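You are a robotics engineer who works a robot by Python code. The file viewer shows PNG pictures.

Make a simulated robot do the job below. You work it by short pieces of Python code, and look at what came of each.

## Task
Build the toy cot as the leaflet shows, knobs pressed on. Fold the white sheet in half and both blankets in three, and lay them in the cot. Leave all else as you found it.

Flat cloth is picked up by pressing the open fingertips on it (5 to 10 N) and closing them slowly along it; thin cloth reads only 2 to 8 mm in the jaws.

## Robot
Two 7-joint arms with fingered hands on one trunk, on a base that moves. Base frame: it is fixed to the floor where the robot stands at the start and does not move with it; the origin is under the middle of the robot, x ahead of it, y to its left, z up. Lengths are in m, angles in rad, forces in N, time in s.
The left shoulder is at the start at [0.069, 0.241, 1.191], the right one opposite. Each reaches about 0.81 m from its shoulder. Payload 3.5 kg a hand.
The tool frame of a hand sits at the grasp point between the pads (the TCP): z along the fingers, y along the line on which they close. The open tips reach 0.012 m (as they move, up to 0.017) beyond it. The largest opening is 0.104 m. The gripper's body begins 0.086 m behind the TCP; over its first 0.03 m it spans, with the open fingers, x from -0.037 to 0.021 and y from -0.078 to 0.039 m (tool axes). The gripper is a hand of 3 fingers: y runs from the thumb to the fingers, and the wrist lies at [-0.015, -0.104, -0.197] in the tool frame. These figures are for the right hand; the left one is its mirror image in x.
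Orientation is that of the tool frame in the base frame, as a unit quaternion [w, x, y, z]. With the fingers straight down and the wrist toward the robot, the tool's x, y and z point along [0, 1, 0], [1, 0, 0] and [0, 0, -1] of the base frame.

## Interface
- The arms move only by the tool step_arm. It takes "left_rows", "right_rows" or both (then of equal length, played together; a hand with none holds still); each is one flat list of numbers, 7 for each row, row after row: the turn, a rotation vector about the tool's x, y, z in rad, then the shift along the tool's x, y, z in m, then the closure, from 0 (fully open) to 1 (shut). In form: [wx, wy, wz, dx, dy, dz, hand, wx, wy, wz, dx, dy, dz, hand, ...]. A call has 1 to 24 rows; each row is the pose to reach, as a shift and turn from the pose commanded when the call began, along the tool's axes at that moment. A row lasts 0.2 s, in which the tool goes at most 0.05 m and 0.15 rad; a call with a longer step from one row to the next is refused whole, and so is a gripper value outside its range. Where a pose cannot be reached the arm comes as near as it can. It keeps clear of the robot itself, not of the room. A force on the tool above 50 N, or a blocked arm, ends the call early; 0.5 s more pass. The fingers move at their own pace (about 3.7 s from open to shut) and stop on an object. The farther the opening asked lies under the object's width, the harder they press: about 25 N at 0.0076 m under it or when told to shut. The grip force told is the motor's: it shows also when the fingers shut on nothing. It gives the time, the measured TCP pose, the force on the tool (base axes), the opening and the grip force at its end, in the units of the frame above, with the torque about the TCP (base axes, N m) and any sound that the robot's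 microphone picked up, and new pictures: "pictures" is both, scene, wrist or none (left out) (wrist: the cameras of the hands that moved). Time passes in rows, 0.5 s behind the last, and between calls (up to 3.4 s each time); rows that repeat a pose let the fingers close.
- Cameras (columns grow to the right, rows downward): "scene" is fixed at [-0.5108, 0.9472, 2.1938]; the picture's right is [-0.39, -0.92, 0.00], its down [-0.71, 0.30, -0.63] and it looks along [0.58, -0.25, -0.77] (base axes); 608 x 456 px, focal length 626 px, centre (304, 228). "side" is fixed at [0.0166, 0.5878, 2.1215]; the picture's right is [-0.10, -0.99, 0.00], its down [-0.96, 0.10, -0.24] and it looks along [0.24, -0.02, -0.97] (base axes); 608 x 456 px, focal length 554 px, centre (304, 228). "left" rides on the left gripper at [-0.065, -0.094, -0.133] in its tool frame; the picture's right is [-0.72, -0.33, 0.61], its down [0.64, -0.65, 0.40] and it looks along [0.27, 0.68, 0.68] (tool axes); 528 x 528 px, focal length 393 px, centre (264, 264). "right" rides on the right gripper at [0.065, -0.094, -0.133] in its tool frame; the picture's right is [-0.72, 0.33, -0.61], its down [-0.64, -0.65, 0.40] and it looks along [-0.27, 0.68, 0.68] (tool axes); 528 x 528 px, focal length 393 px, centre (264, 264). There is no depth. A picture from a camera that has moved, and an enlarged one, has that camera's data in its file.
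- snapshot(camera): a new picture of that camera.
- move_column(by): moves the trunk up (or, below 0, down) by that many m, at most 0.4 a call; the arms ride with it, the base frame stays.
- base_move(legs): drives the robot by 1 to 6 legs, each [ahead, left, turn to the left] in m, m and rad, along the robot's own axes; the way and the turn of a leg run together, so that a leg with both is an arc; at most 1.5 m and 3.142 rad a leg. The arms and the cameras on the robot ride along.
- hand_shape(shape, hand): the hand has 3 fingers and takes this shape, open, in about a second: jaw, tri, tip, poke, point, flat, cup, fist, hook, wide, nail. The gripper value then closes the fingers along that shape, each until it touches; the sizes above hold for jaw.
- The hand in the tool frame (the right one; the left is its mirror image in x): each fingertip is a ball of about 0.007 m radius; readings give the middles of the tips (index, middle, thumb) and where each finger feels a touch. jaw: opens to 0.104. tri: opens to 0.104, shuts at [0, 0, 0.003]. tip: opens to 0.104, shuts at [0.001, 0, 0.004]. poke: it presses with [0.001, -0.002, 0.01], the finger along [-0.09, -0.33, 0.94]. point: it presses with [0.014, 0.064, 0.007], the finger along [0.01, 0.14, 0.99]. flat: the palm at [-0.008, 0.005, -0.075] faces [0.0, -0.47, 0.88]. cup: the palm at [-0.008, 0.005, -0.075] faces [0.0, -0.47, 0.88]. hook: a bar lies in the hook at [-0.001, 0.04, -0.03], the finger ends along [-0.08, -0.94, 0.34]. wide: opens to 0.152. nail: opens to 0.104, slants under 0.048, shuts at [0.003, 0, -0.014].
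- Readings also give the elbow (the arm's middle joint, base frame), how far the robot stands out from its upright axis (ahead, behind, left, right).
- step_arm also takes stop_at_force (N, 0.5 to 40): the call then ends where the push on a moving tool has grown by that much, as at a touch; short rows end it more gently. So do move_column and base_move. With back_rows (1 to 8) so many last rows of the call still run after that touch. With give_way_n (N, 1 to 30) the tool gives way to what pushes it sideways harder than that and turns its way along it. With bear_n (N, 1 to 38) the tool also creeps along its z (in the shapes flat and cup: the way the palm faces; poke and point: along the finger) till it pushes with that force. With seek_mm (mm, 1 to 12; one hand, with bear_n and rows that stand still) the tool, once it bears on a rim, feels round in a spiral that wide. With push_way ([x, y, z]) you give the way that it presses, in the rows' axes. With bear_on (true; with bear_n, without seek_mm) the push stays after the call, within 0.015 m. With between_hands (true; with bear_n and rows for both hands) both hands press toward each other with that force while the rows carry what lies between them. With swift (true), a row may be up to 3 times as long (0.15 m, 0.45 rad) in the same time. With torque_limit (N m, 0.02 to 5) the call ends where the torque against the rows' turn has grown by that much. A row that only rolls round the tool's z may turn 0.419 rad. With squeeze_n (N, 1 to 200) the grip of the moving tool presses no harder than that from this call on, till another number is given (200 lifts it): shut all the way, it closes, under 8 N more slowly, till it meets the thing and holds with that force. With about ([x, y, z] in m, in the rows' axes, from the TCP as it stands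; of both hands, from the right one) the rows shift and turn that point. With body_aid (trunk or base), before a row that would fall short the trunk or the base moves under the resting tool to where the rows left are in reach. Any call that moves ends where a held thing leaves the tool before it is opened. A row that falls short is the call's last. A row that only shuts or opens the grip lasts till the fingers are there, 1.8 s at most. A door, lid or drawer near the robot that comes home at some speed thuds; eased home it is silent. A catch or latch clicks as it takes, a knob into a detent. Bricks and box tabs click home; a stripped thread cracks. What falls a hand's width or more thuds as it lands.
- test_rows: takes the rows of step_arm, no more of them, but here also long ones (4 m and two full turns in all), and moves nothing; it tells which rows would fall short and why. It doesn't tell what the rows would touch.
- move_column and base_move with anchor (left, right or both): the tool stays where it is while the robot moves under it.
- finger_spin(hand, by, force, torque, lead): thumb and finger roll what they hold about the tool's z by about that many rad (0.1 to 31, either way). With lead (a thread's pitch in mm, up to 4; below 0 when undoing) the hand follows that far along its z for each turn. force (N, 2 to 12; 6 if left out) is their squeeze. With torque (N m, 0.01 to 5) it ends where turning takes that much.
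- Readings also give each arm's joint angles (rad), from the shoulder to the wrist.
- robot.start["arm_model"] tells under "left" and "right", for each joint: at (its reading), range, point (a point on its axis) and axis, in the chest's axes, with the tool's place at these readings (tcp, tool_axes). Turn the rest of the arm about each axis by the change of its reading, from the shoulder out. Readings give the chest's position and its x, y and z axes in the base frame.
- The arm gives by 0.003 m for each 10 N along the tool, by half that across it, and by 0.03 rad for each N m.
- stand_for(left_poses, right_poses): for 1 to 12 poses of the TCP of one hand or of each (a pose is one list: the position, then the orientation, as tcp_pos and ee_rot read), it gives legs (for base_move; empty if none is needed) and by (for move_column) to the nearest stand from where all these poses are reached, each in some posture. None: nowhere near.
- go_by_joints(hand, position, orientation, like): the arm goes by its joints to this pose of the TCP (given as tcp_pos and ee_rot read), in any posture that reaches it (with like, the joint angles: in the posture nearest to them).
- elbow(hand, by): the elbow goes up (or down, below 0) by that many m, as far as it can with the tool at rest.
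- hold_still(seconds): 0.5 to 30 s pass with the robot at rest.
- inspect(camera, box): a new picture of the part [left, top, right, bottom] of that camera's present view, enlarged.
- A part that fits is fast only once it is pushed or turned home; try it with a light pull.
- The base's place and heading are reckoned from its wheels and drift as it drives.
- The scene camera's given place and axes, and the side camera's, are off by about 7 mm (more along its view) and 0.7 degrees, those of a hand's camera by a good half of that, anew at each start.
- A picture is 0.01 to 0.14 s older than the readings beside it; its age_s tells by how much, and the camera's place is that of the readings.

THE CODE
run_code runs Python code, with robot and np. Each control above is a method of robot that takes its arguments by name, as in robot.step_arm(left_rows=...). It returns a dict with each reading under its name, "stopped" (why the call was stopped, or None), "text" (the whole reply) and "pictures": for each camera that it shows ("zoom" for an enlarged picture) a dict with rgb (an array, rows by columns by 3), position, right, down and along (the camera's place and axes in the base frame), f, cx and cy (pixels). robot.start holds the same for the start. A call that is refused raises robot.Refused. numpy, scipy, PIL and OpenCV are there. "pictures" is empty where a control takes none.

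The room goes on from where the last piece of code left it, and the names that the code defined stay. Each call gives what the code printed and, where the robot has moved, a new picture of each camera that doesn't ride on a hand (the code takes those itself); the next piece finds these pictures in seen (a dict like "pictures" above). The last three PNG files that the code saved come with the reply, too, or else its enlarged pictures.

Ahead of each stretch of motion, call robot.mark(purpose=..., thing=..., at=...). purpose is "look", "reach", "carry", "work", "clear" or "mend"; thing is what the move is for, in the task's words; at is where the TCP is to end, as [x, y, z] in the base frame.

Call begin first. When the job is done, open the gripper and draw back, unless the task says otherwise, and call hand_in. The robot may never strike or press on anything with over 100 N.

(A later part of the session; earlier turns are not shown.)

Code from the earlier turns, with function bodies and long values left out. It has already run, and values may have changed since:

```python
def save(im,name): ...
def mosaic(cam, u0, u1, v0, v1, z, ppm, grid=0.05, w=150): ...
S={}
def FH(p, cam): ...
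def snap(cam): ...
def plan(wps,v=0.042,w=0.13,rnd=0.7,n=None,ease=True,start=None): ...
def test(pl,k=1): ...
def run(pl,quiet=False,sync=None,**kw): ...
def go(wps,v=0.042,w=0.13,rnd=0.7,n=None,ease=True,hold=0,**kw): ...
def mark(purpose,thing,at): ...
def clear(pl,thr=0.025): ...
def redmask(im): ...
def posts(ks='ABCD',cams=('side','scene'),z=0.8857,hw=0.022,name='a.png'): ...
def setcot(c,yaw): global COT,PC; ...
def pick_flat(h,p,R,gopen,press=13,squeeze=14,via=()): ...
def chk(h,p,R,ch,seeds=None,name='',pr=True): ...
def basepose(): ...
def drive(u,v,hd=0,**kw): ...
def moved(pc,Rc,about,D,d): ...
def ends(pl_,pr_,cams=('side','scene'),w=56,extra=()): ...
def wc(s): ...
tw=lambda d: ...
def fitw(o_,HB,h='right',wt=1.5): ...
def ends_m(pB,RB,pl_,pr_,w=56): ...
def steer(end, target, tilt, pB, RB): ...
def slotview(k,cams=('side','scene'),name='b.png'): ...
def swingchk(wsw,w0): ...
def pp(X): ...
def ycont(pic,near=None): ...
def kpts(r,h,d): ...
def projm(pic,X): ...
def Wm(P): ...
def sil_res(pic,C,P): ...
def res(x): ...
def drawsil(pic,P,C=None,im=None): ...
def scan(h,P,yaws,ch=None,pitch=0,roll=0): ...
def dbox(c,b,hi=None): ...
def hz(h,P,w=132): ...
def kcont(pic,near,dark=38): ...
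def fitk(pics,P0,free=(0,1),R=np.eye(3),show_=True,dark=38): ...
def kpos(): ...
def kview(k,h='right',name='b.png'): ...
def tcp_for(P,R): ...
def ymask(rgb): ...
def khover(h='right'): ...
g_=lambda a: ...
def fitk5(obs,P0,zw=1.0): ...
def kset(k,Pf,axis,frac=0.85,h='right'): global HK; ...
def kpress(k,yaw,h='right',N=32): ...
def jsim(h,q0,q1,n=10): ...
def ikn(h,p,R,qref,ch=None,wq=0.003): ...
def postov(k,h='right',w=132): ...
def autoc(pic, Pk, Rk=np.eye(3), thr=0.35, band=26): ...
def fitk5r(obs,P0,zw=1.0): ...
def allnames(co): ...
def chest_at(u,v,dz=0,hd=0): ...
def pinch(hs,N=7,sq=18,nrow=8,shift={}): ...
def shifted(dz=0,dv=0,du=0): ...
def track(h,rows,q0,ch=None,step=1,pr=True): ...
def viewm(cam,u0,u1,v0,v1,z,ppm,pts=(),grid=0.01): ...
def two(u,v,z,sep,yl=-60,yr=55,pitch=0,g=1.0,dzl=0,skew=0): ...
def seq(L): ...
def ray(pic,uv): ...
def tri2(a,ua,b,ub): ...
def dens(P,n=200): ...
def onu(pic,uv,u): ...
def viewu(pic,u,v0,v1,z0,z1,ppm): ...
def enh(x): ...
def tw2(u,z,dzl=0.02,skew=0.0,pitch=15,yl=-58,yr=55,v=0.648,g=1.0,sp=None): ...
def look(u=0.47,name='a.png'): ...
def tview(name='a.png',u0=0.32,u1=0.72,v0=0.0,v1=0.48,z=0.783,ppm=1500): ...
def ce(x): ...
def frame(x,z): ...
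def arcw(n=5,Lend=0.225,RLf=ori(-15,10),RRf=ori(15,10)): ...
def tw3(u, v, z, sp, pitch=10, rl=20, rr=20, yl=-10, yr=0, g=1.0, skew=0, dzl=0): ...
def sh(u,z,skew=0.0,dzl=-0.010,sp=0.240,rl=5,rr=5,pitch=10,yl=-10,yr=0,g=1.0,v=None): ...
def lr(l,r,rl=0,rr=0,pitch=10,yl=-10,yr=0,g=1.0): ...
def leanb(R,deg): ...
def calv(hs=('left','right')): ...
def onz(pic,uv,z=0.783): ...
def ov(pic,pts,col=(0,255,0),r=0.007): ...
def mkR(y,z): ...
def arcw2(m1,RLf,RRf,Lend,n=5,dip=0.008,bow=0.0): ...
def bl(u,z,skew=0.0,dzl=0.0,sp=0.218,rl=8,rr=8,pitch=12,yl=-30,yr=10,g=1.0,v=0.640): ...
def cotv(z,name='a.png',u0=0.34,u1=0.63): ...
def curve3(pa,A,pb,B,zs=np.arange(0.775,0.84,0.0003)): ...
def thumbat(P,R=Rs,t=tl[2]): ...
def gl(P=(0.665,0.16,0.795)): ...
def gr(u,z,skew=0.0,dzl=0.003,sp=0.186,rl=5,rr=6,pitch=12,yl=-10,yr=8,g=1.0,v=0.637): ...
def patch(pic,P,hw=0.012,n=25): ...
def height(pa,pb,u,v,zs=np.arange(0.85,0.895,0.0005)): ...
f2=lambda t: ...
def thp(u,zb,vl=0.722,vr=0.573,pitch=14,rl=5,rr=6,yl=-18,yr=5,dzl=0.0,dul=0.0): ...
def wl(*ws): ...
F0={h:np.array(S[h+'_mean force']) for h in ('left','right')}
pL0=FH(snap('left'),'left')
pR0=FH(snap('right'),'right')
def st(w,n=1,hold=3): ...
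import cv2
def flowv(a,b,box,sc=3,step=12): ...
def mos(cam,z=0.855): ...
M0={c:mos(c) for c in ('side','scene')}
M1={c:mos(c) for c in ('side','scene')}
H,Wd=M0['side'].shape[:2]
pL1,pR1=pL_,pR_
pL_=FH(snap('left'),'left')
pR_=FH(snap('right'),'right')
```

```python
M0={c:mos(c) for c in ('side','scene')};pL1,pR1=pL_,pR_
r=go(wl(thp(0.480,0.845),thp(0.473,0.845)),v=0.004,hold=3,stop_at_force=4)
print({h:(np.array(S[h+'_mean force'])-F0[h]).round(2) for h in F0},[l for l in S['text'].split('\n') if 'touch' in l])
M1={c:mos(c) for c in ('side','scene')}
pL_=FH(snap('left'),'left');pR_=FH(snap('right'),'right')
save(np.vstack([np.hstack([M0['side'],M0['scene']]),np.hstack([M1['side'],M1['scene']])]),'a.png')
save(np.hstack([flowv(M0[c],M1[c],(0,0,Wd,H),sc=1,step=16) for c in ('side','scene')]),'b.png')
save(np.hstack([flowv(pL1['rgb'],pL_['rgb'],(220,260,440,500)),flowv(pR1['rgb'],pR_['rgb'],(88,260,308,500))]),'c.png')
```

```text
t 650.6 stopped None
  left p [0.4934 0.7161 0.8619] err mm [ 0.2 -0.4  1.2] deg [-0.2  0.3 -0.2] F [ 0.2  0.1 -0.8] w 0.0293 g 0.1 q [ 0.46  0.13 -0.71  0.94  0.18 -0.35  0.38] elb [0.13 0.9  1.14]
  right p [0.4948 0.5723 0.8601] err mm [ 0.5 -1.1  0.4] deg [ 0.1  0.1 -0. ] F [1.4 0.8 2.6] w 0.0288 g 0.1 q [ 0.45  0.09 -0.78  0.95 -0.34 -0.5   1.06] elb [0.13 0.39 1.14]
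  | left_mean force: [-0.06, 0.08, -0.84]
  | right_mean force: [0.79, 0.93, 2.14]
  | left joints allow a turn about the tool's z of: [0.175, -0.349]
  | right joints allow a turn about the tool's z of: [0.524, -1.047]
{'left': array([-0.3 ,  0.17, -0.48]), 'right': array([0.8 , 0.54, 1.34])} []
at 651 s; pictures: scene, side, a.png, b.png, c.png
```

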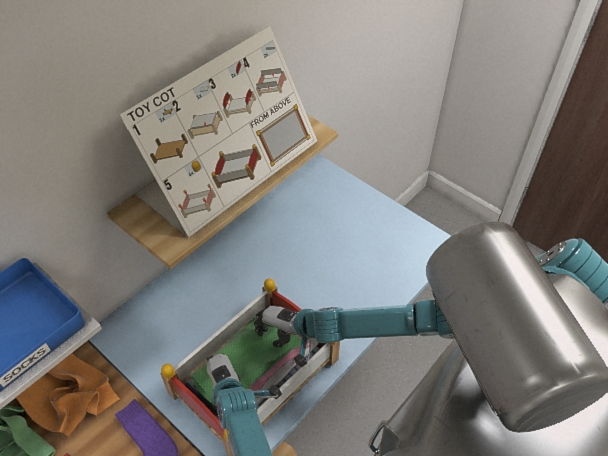

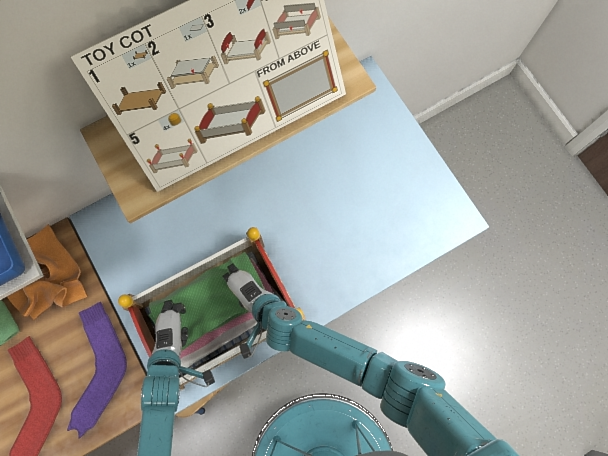

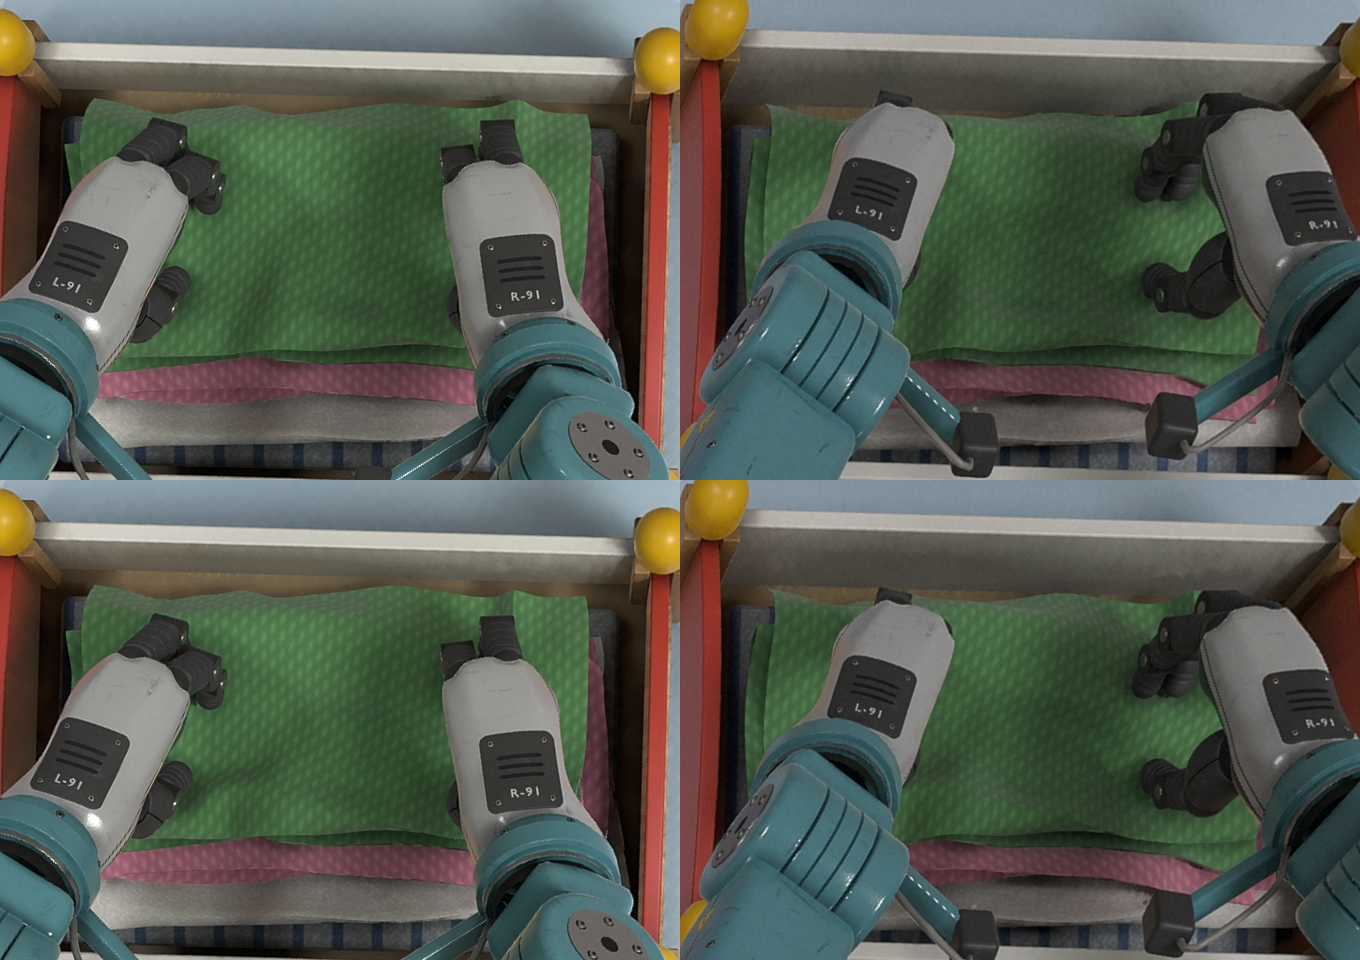

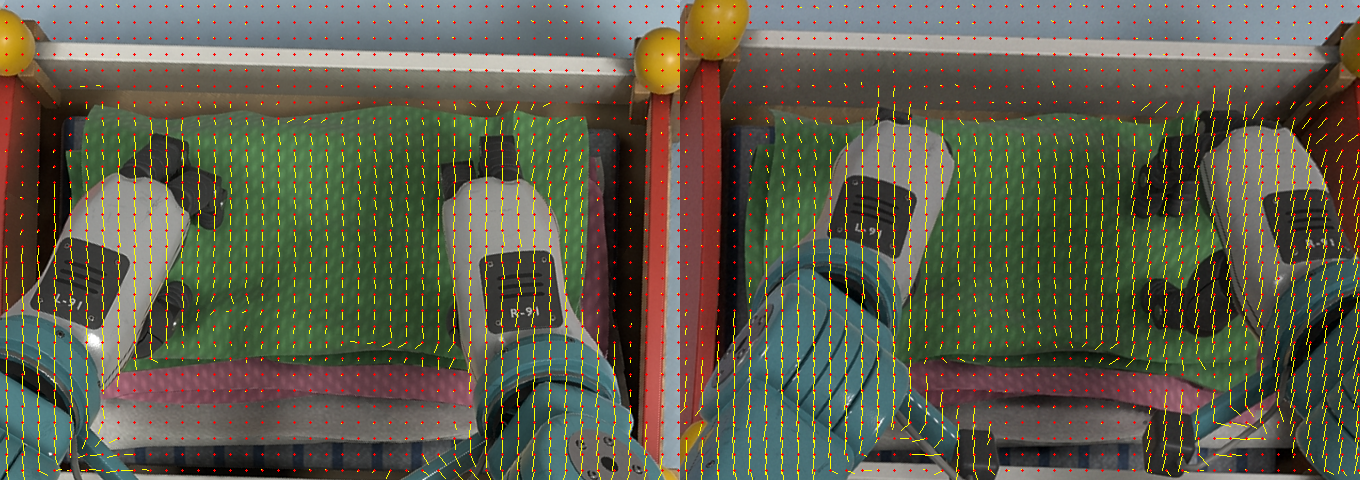

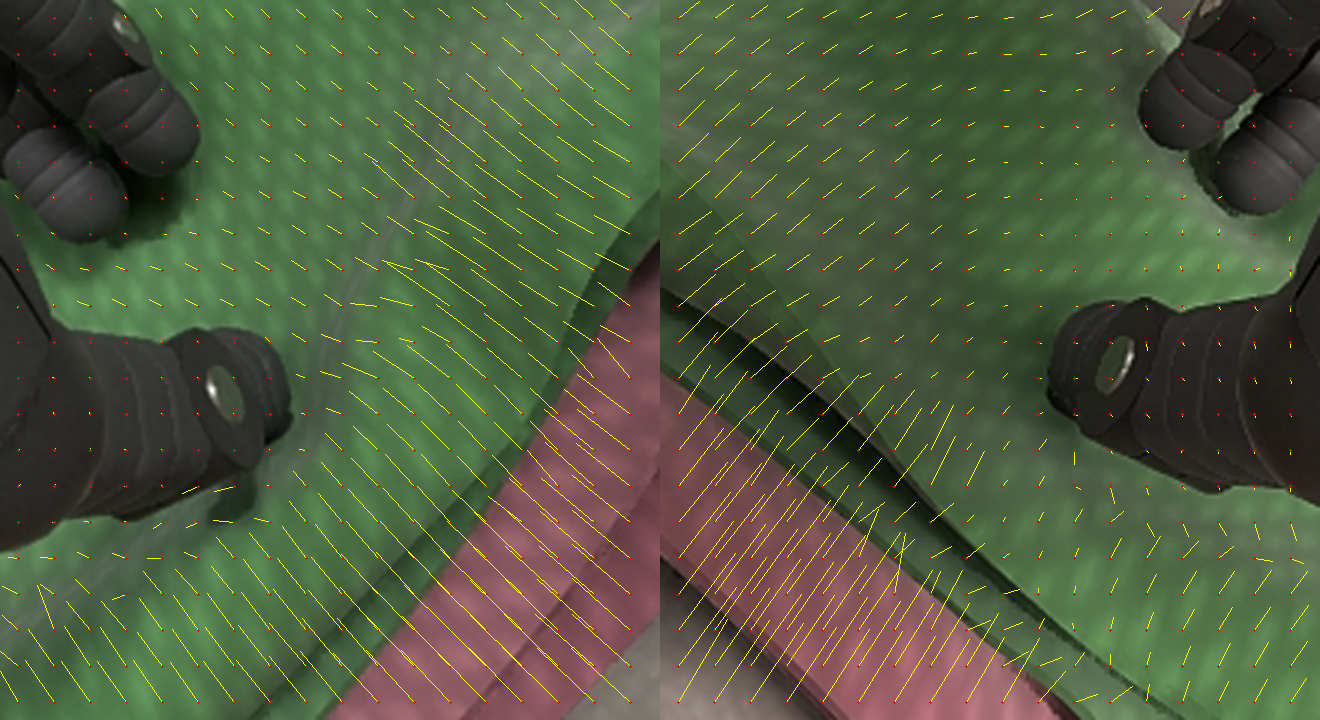

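```python
def crop(M,y0,y1,x0,x1,sc=3): 
    im=cv2.resize(g_(M[y0:y1,x0:x1]),None,fx=sc,fy=sc,interpolation=cv2.INTER_CUBIC).copy()
    for y in range(0,im.shape[0],60): cv2.line(im,(0,y),(im.shape[1],y),(255,255,0),1)
    return im
save(np.vstack([crop(M0['scene'],300,460,200,660),crop(M1['scene'],300,460,200,660)]),'a.png')
save(np.vstack([np.hstack([g_(pL1['rgb']),g_(pR1['rgb'])]),np.hstack([g_(pL_['rgb']),g_(pR_['rgb'])])]),'b.png')
```

```text
at 651 s; pictures: a.png, b.png
```

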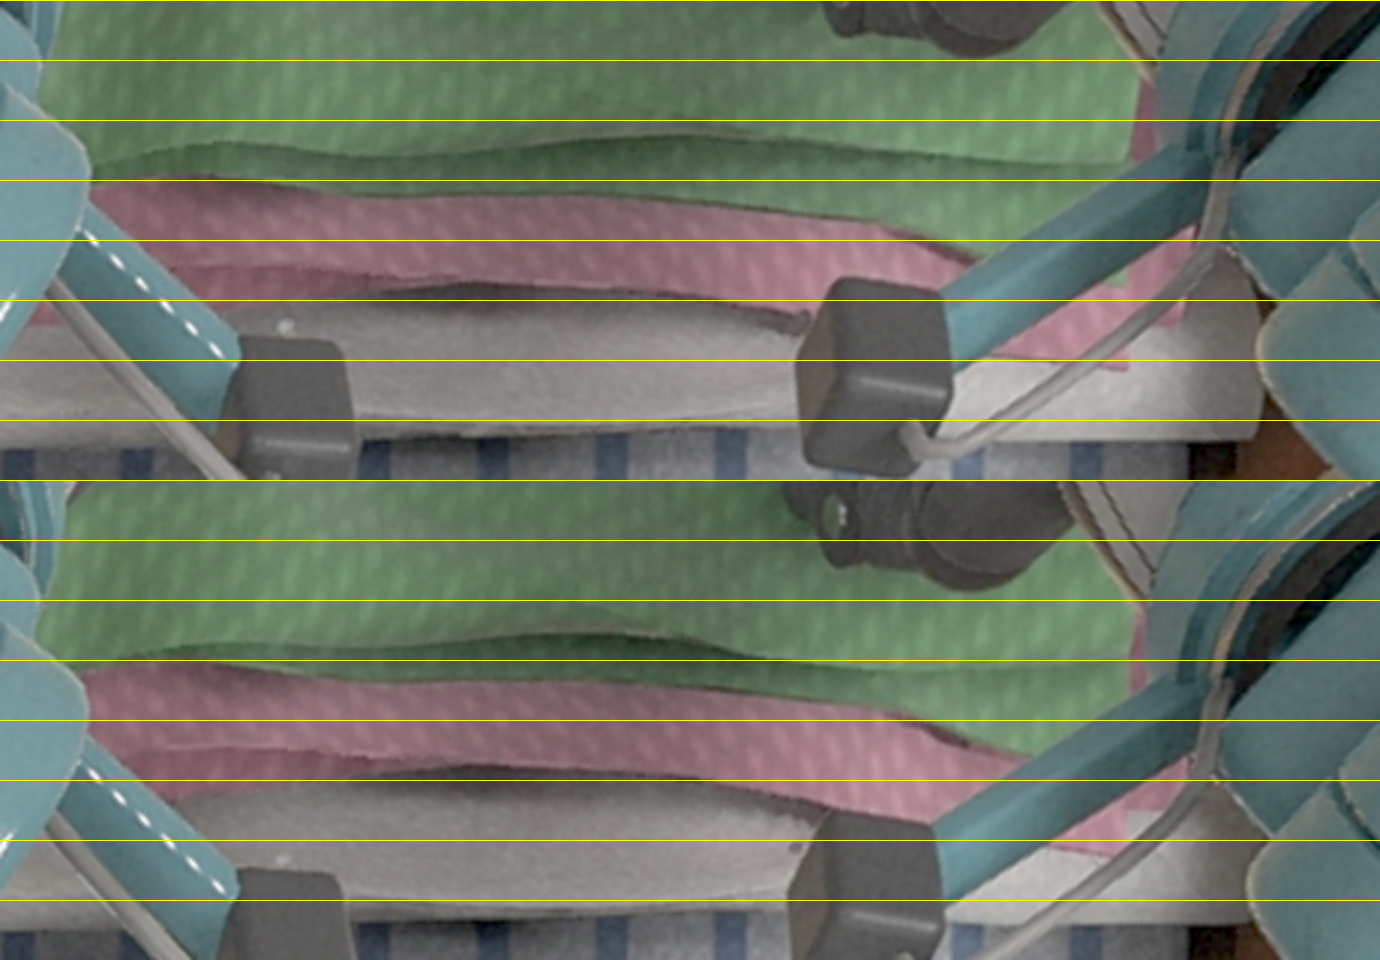

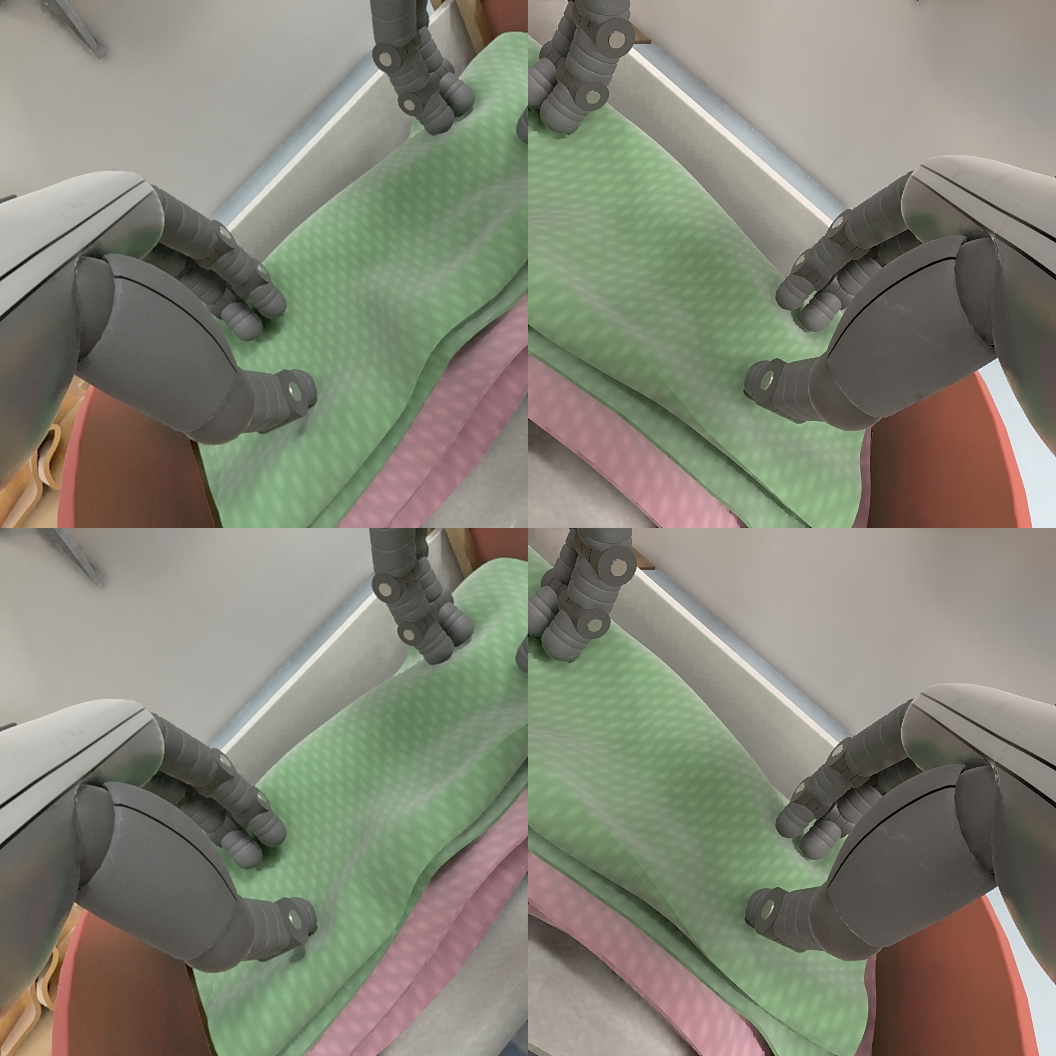

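```python
M0={c:mos(c) for c in ('side','scene')};pL1,pR1=pL_,pR_
r=go(wl(thp(0.471,0.8454,dzl=-0.0017),thp(0.464,0.8456,dzl=-0.0019)),v=0.004,hold=3,stop_at_force=4)
print({h:(np.array(S[h+'_mean force'])-F0[h]).round(2) for h in F0},[l for l in S['text'].split('\n') if 'touch' in l])
M1={c:mos(c) for c in ('side','scene')}
pL_=FH(snap('left'),'left');pR_=FH(snap('right'),'right')
save(np.vstack([np.hstack([g_(M0['side']),g_(M0['scene'])]),np.hstack([g_(M1['side']),g_(M1['scene'])])]),'a.png')
save(np.hstack([flowv(M0[c],M1[c],(0,0,Wd,H),sc=1,step=16) for c in ('side','scene')]),'b.png')
save(np.vstack([np.hstack([g_(pL1['rgb']),g_(pR1['rgb'])]),np.hstack([g_(pL_['rgb']),g_(pR_['rgb'])])]),'c.png')
```

```text
t 652.2 stopped None
  left p [0.4845 0.7159 0.8602] err mm [ 0.2 -0.6  0.8] deg [-0.2  0.3 -0.2] F [0.6 0.3 0.8] w 0.027 g 0.1 q [ 0.43  0.13 -0.7   0.98  0.16 -0.37  0.39] elb [0.12 0.9  1.14]
  right p [0.4853 0.572  0.8611] err mm [ 0.1 -1.4  0.8] deg [ 0.1  0.1 -0. ] F [0.7 0.8 1.3] w 0.0289 g 0.0 q [ 0.42  0.11 -0.78  1.02 -0.34 -0.53  1.06] elb [0.12 0.39 1.14]
  | left_mean force: [0.37, 0.24, 0.68]
  | right_mean force: [0.21, 0.78, 1.3]
  | left joints allow a turn about the tool's z of: [0.175, -0.349]
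  | right joints allow a turn about the tool's z of: [0.524, -1.222]
{'left': array([0.13, 0.33, 1.04]), 'right': array([0.22, 0.39, 0.5 ])} []
at 653 s; pictures: scene, side, a.png, b.png, c.png
```

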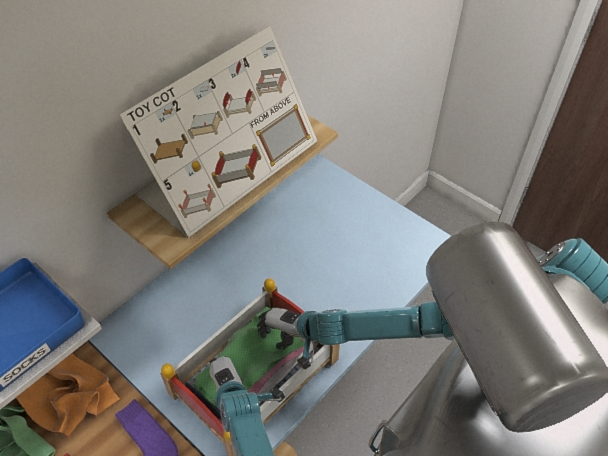

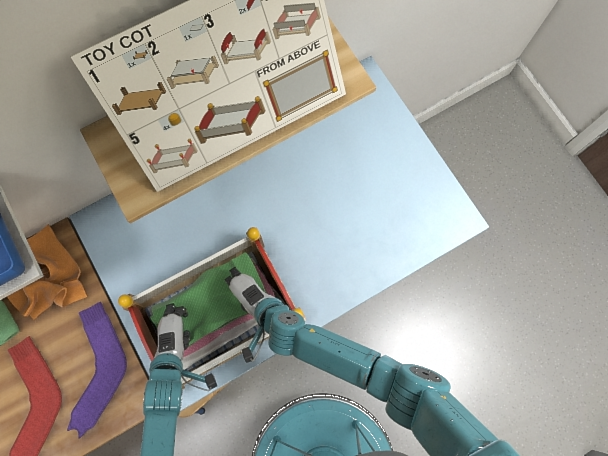

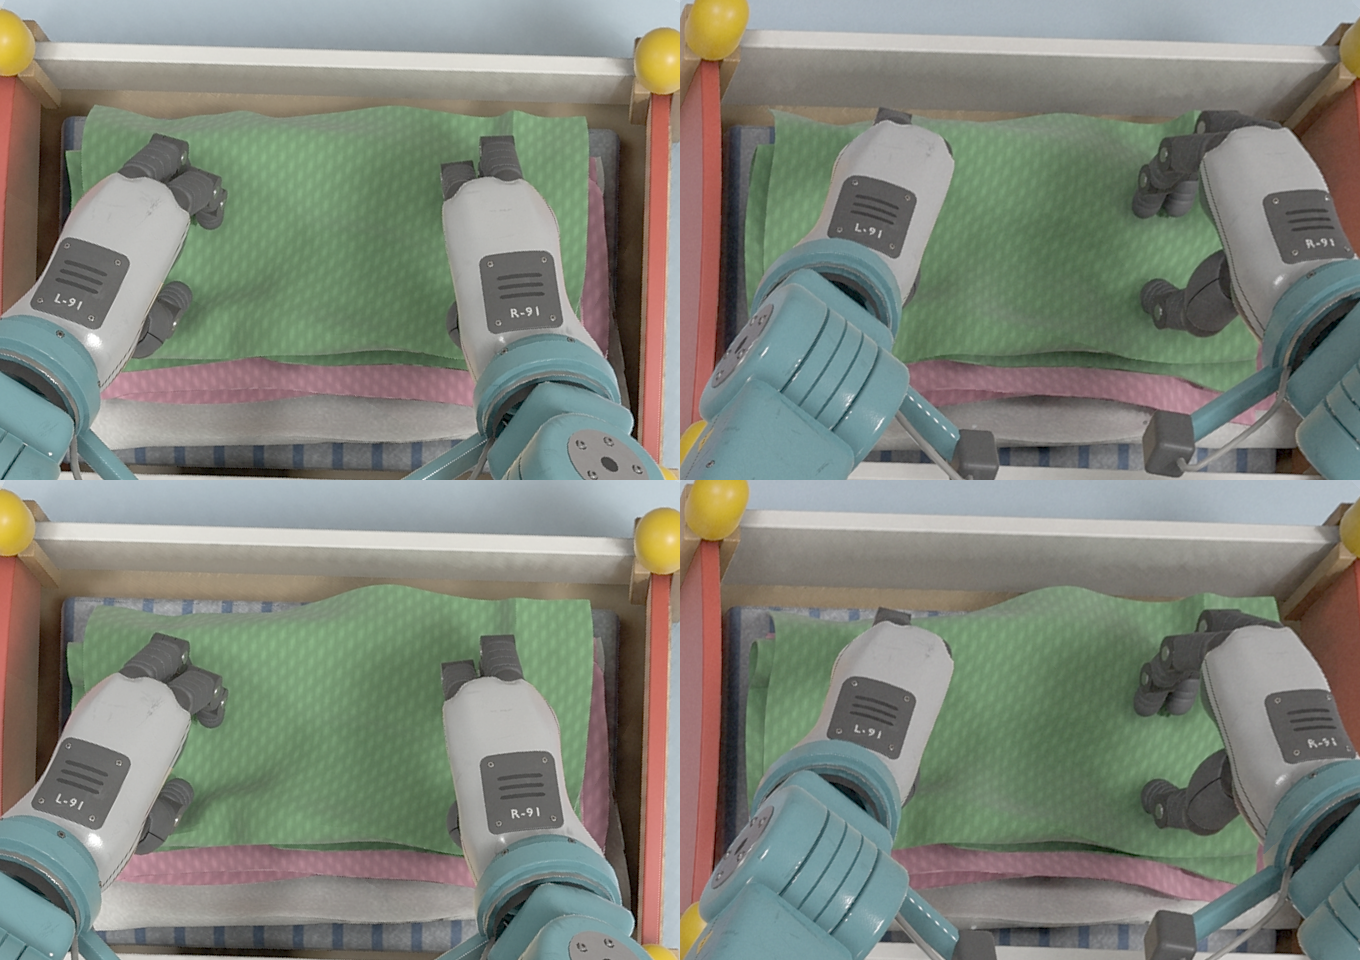

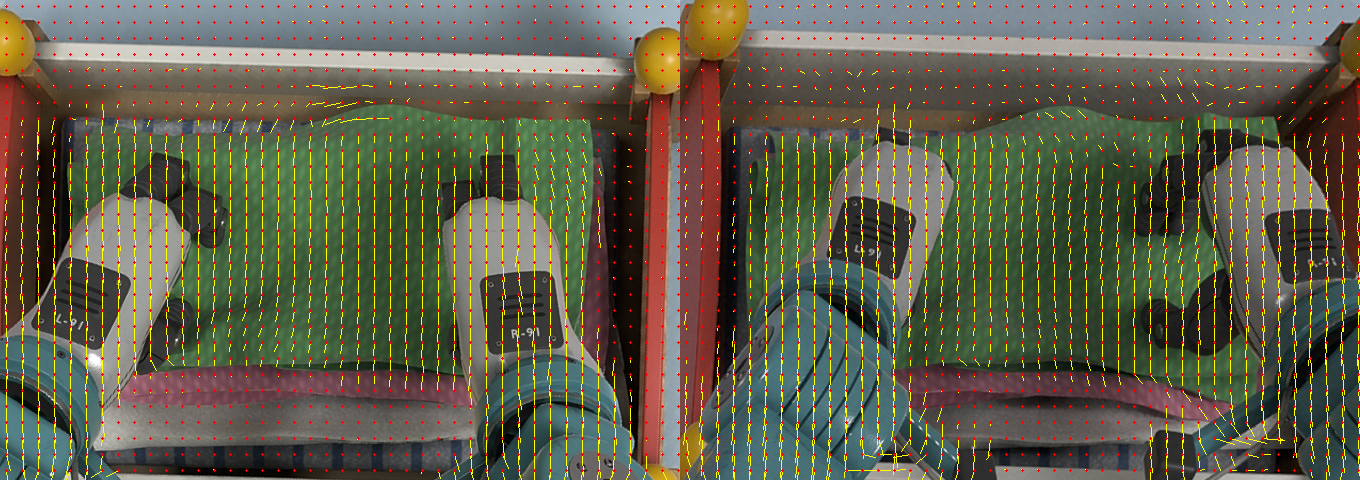

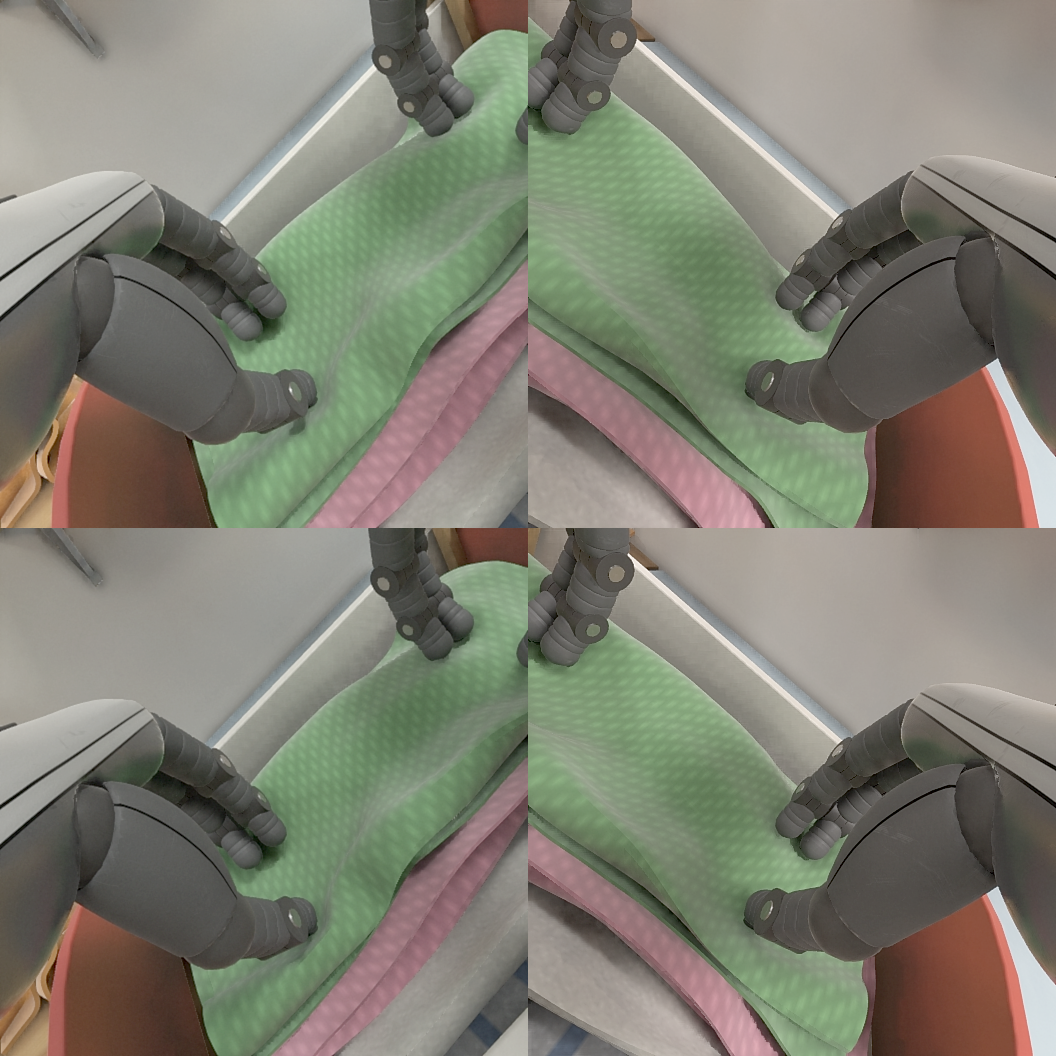

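```python
wa=thp(0.464,0.875,dzl=-0.0019);wb=thp(0.455,0.945)
wc=lr((0.38,0.765,1.02),(0.38,0.52,1.02),rl=2,rr=2,pitch=20,yl=-12,yr=5,g=0.45)
wd=lr((0.28,0.82,1.06),(0.28,0.46,1.06),rl=0,rr=0,pitch=25,yl=-8,yr=5,g=0.0)
pl=plan(wl(wa,wb,wc,wd),v=0.03)
t_=test(pl);clear(pl)
```

```text
test: every row is in reach
left fingertips at the last pose, as now bent (base frame): [[-0.077, 0.868, 1.066], [-0.081, 0.885, 1.066], [-0.116, 0.863, 1.048]]
right fingertips at the last pose, as now bent (base frame): [[0.066, 0.555, 1.065], [0.074, 0.54, 1.065], [0.035, 0.531, 1.048]]
rows 14 close: {('left', 'plate'): (0.0168, 'tip', 0), ('right', 'plate'): (0.0177, 'tip', 0)}
at 653 s; pictures: scene, side
```

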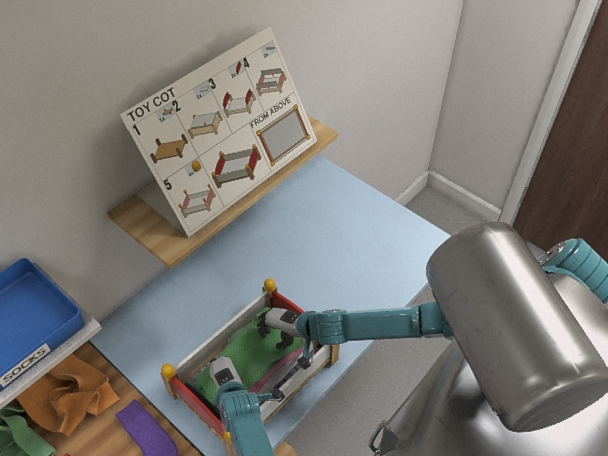

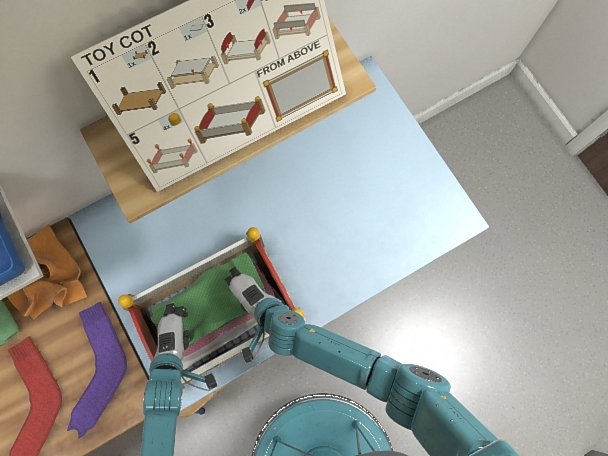

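```python
mark('clear','green blanket',wd['right'][0])
r=run(pl)
cotv(0.855,'a.png')
pL_=FH(snap('left'),'left');pR_=FH(snap('right'),'right')
save(np.hstack([g_(pL_['rgb']),g_(pR_['rgb'])]),'b.png')
```

```text
t 656.4 stopped None
  left p [0.2802 0.82   1.061 ] err mm [ 0.2 -0.   1. ] deg [-0.4  0.1 -0. ] F [-0.5 -0.1 -0.6] w 0.099 g 0.2 q [-0.45  0.57 -0.41  2.48 -0.37 -0.89  0.73] elb [-0.11  1.03  1.16]
  right p [0.2799 0.4589 1.0597] err mm [-0.1 -1.1 -0.3] deg [ 0.1 -0.   0.3] F [-0.2  0.8  0.6] w 0.0983 g 0.0 q [-0.25  0.81 -0.7   2.48 -0.56 -1.09  1.12] elb [-0.05  0.19  1.19]
  | left joints allow a turn about the tool's z of: [5.411, -0.524]
  | right joints allow a turn about the tool's z of: [0.698, -5.411]
at 656 s; pictures: scene, side, a.png, b.png
```

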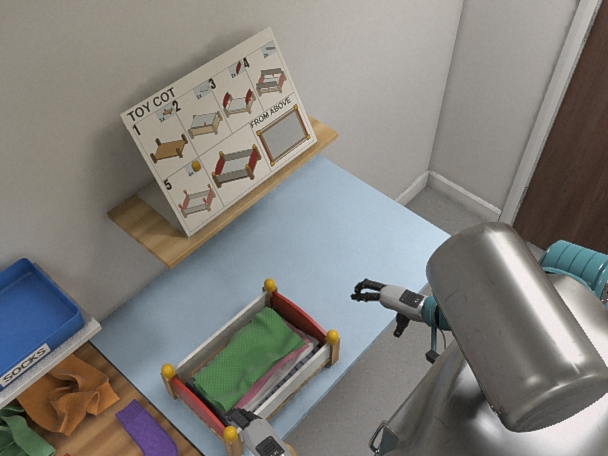

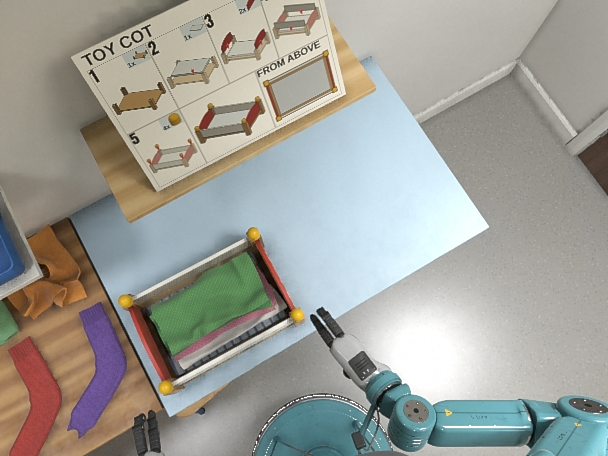

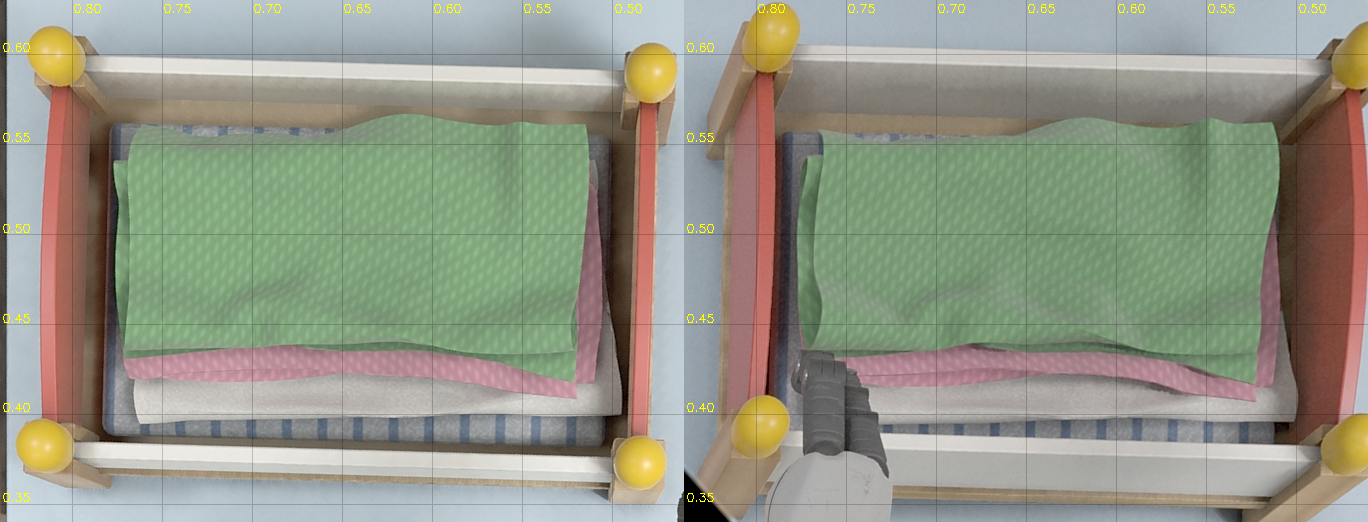

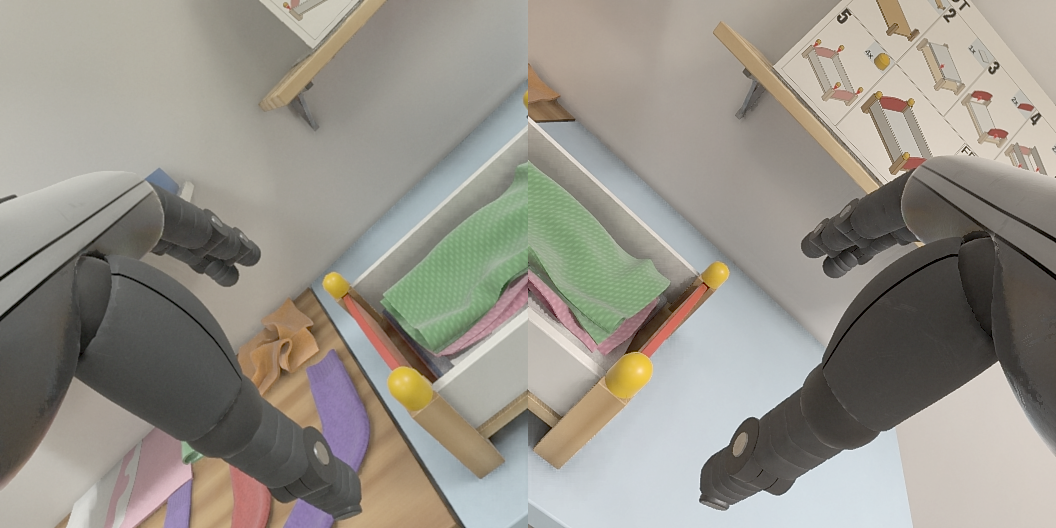

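```python
st0=robot.start['pictures']
s=robot.snapshot(camera='side')['pictures']['side']['rgb'];s2=robot.snapshot(camera='scene')['pictures']['scene']['rgb']
print(st0.keys())
save(np.vstack([np.hstack([st0['side']['rgb'],st0['scene']['rgb']]),np.hstack([s,s2])]),'a.png')
z1=robot.inspect(camera='side',box=[65,0,355,200])['pictures']['zoom']['rgb']
z2=robot.inspect(camera='scene',box=[150,270,350,450])['pictures']['zoom']['rgb']
save(z1,'b.png');save(z2,'c.png')
```

```text
dict_keys(['scene', 'right', 'left', 'side'])
at 656 s; pictures: a.png, b.png, c.png
```

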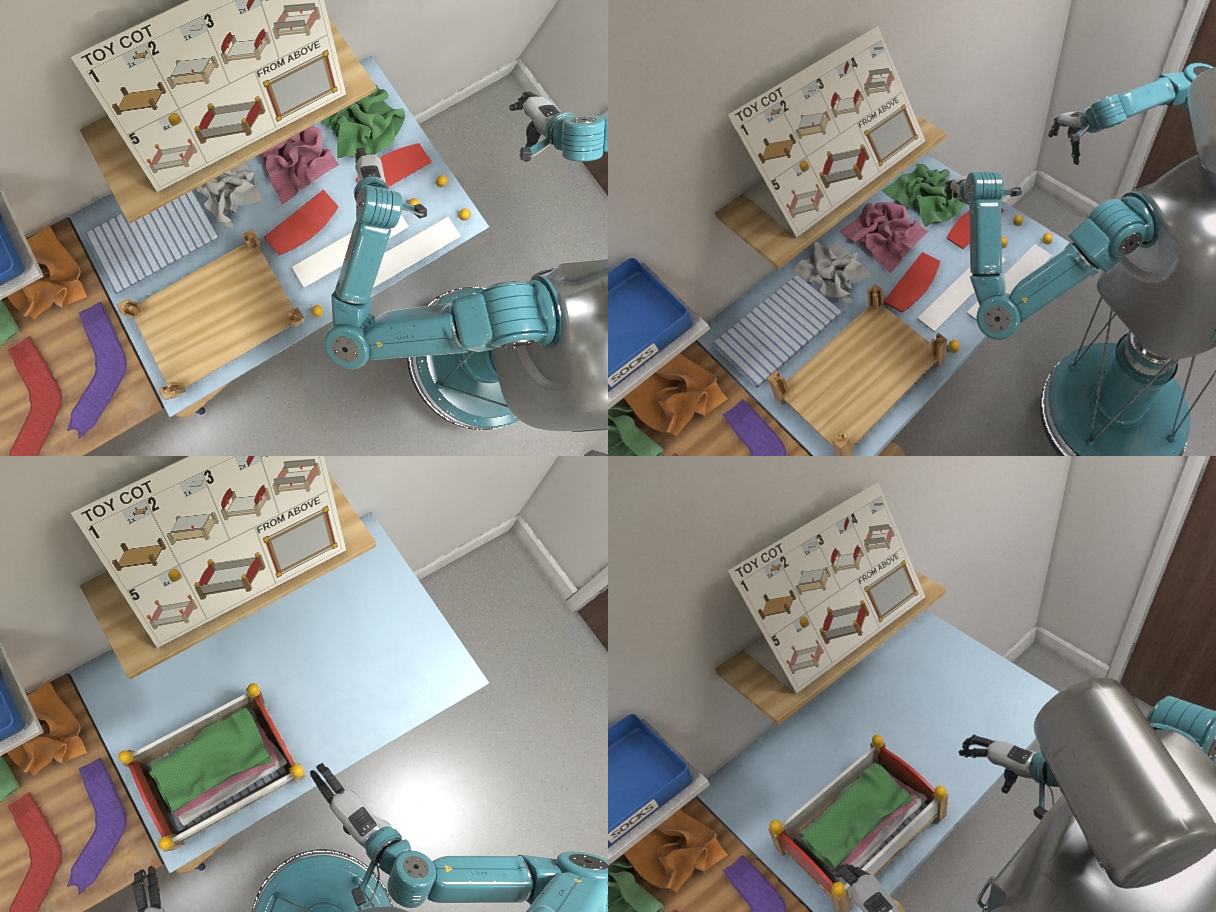

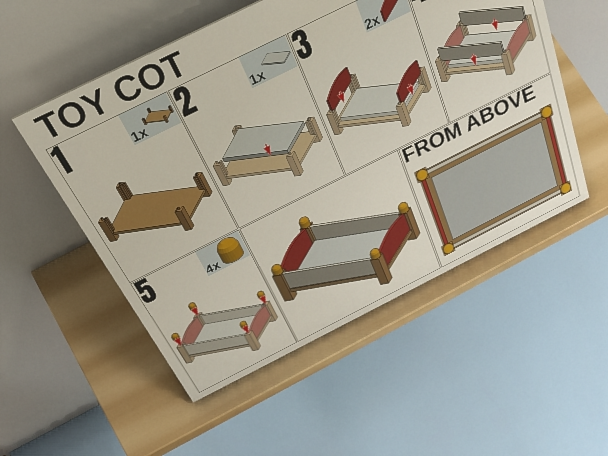

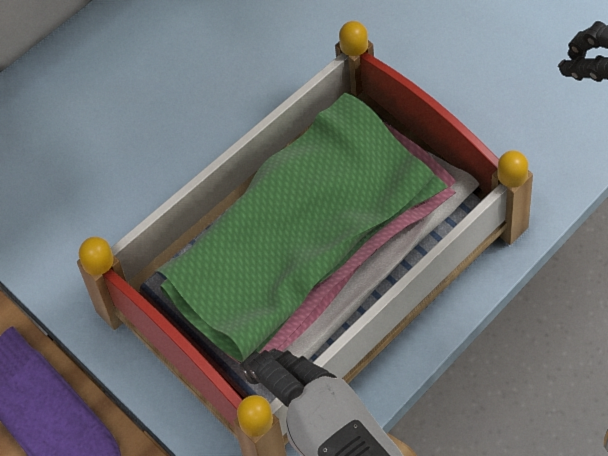

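Request:
hand_in()

```text
Handed in.
```

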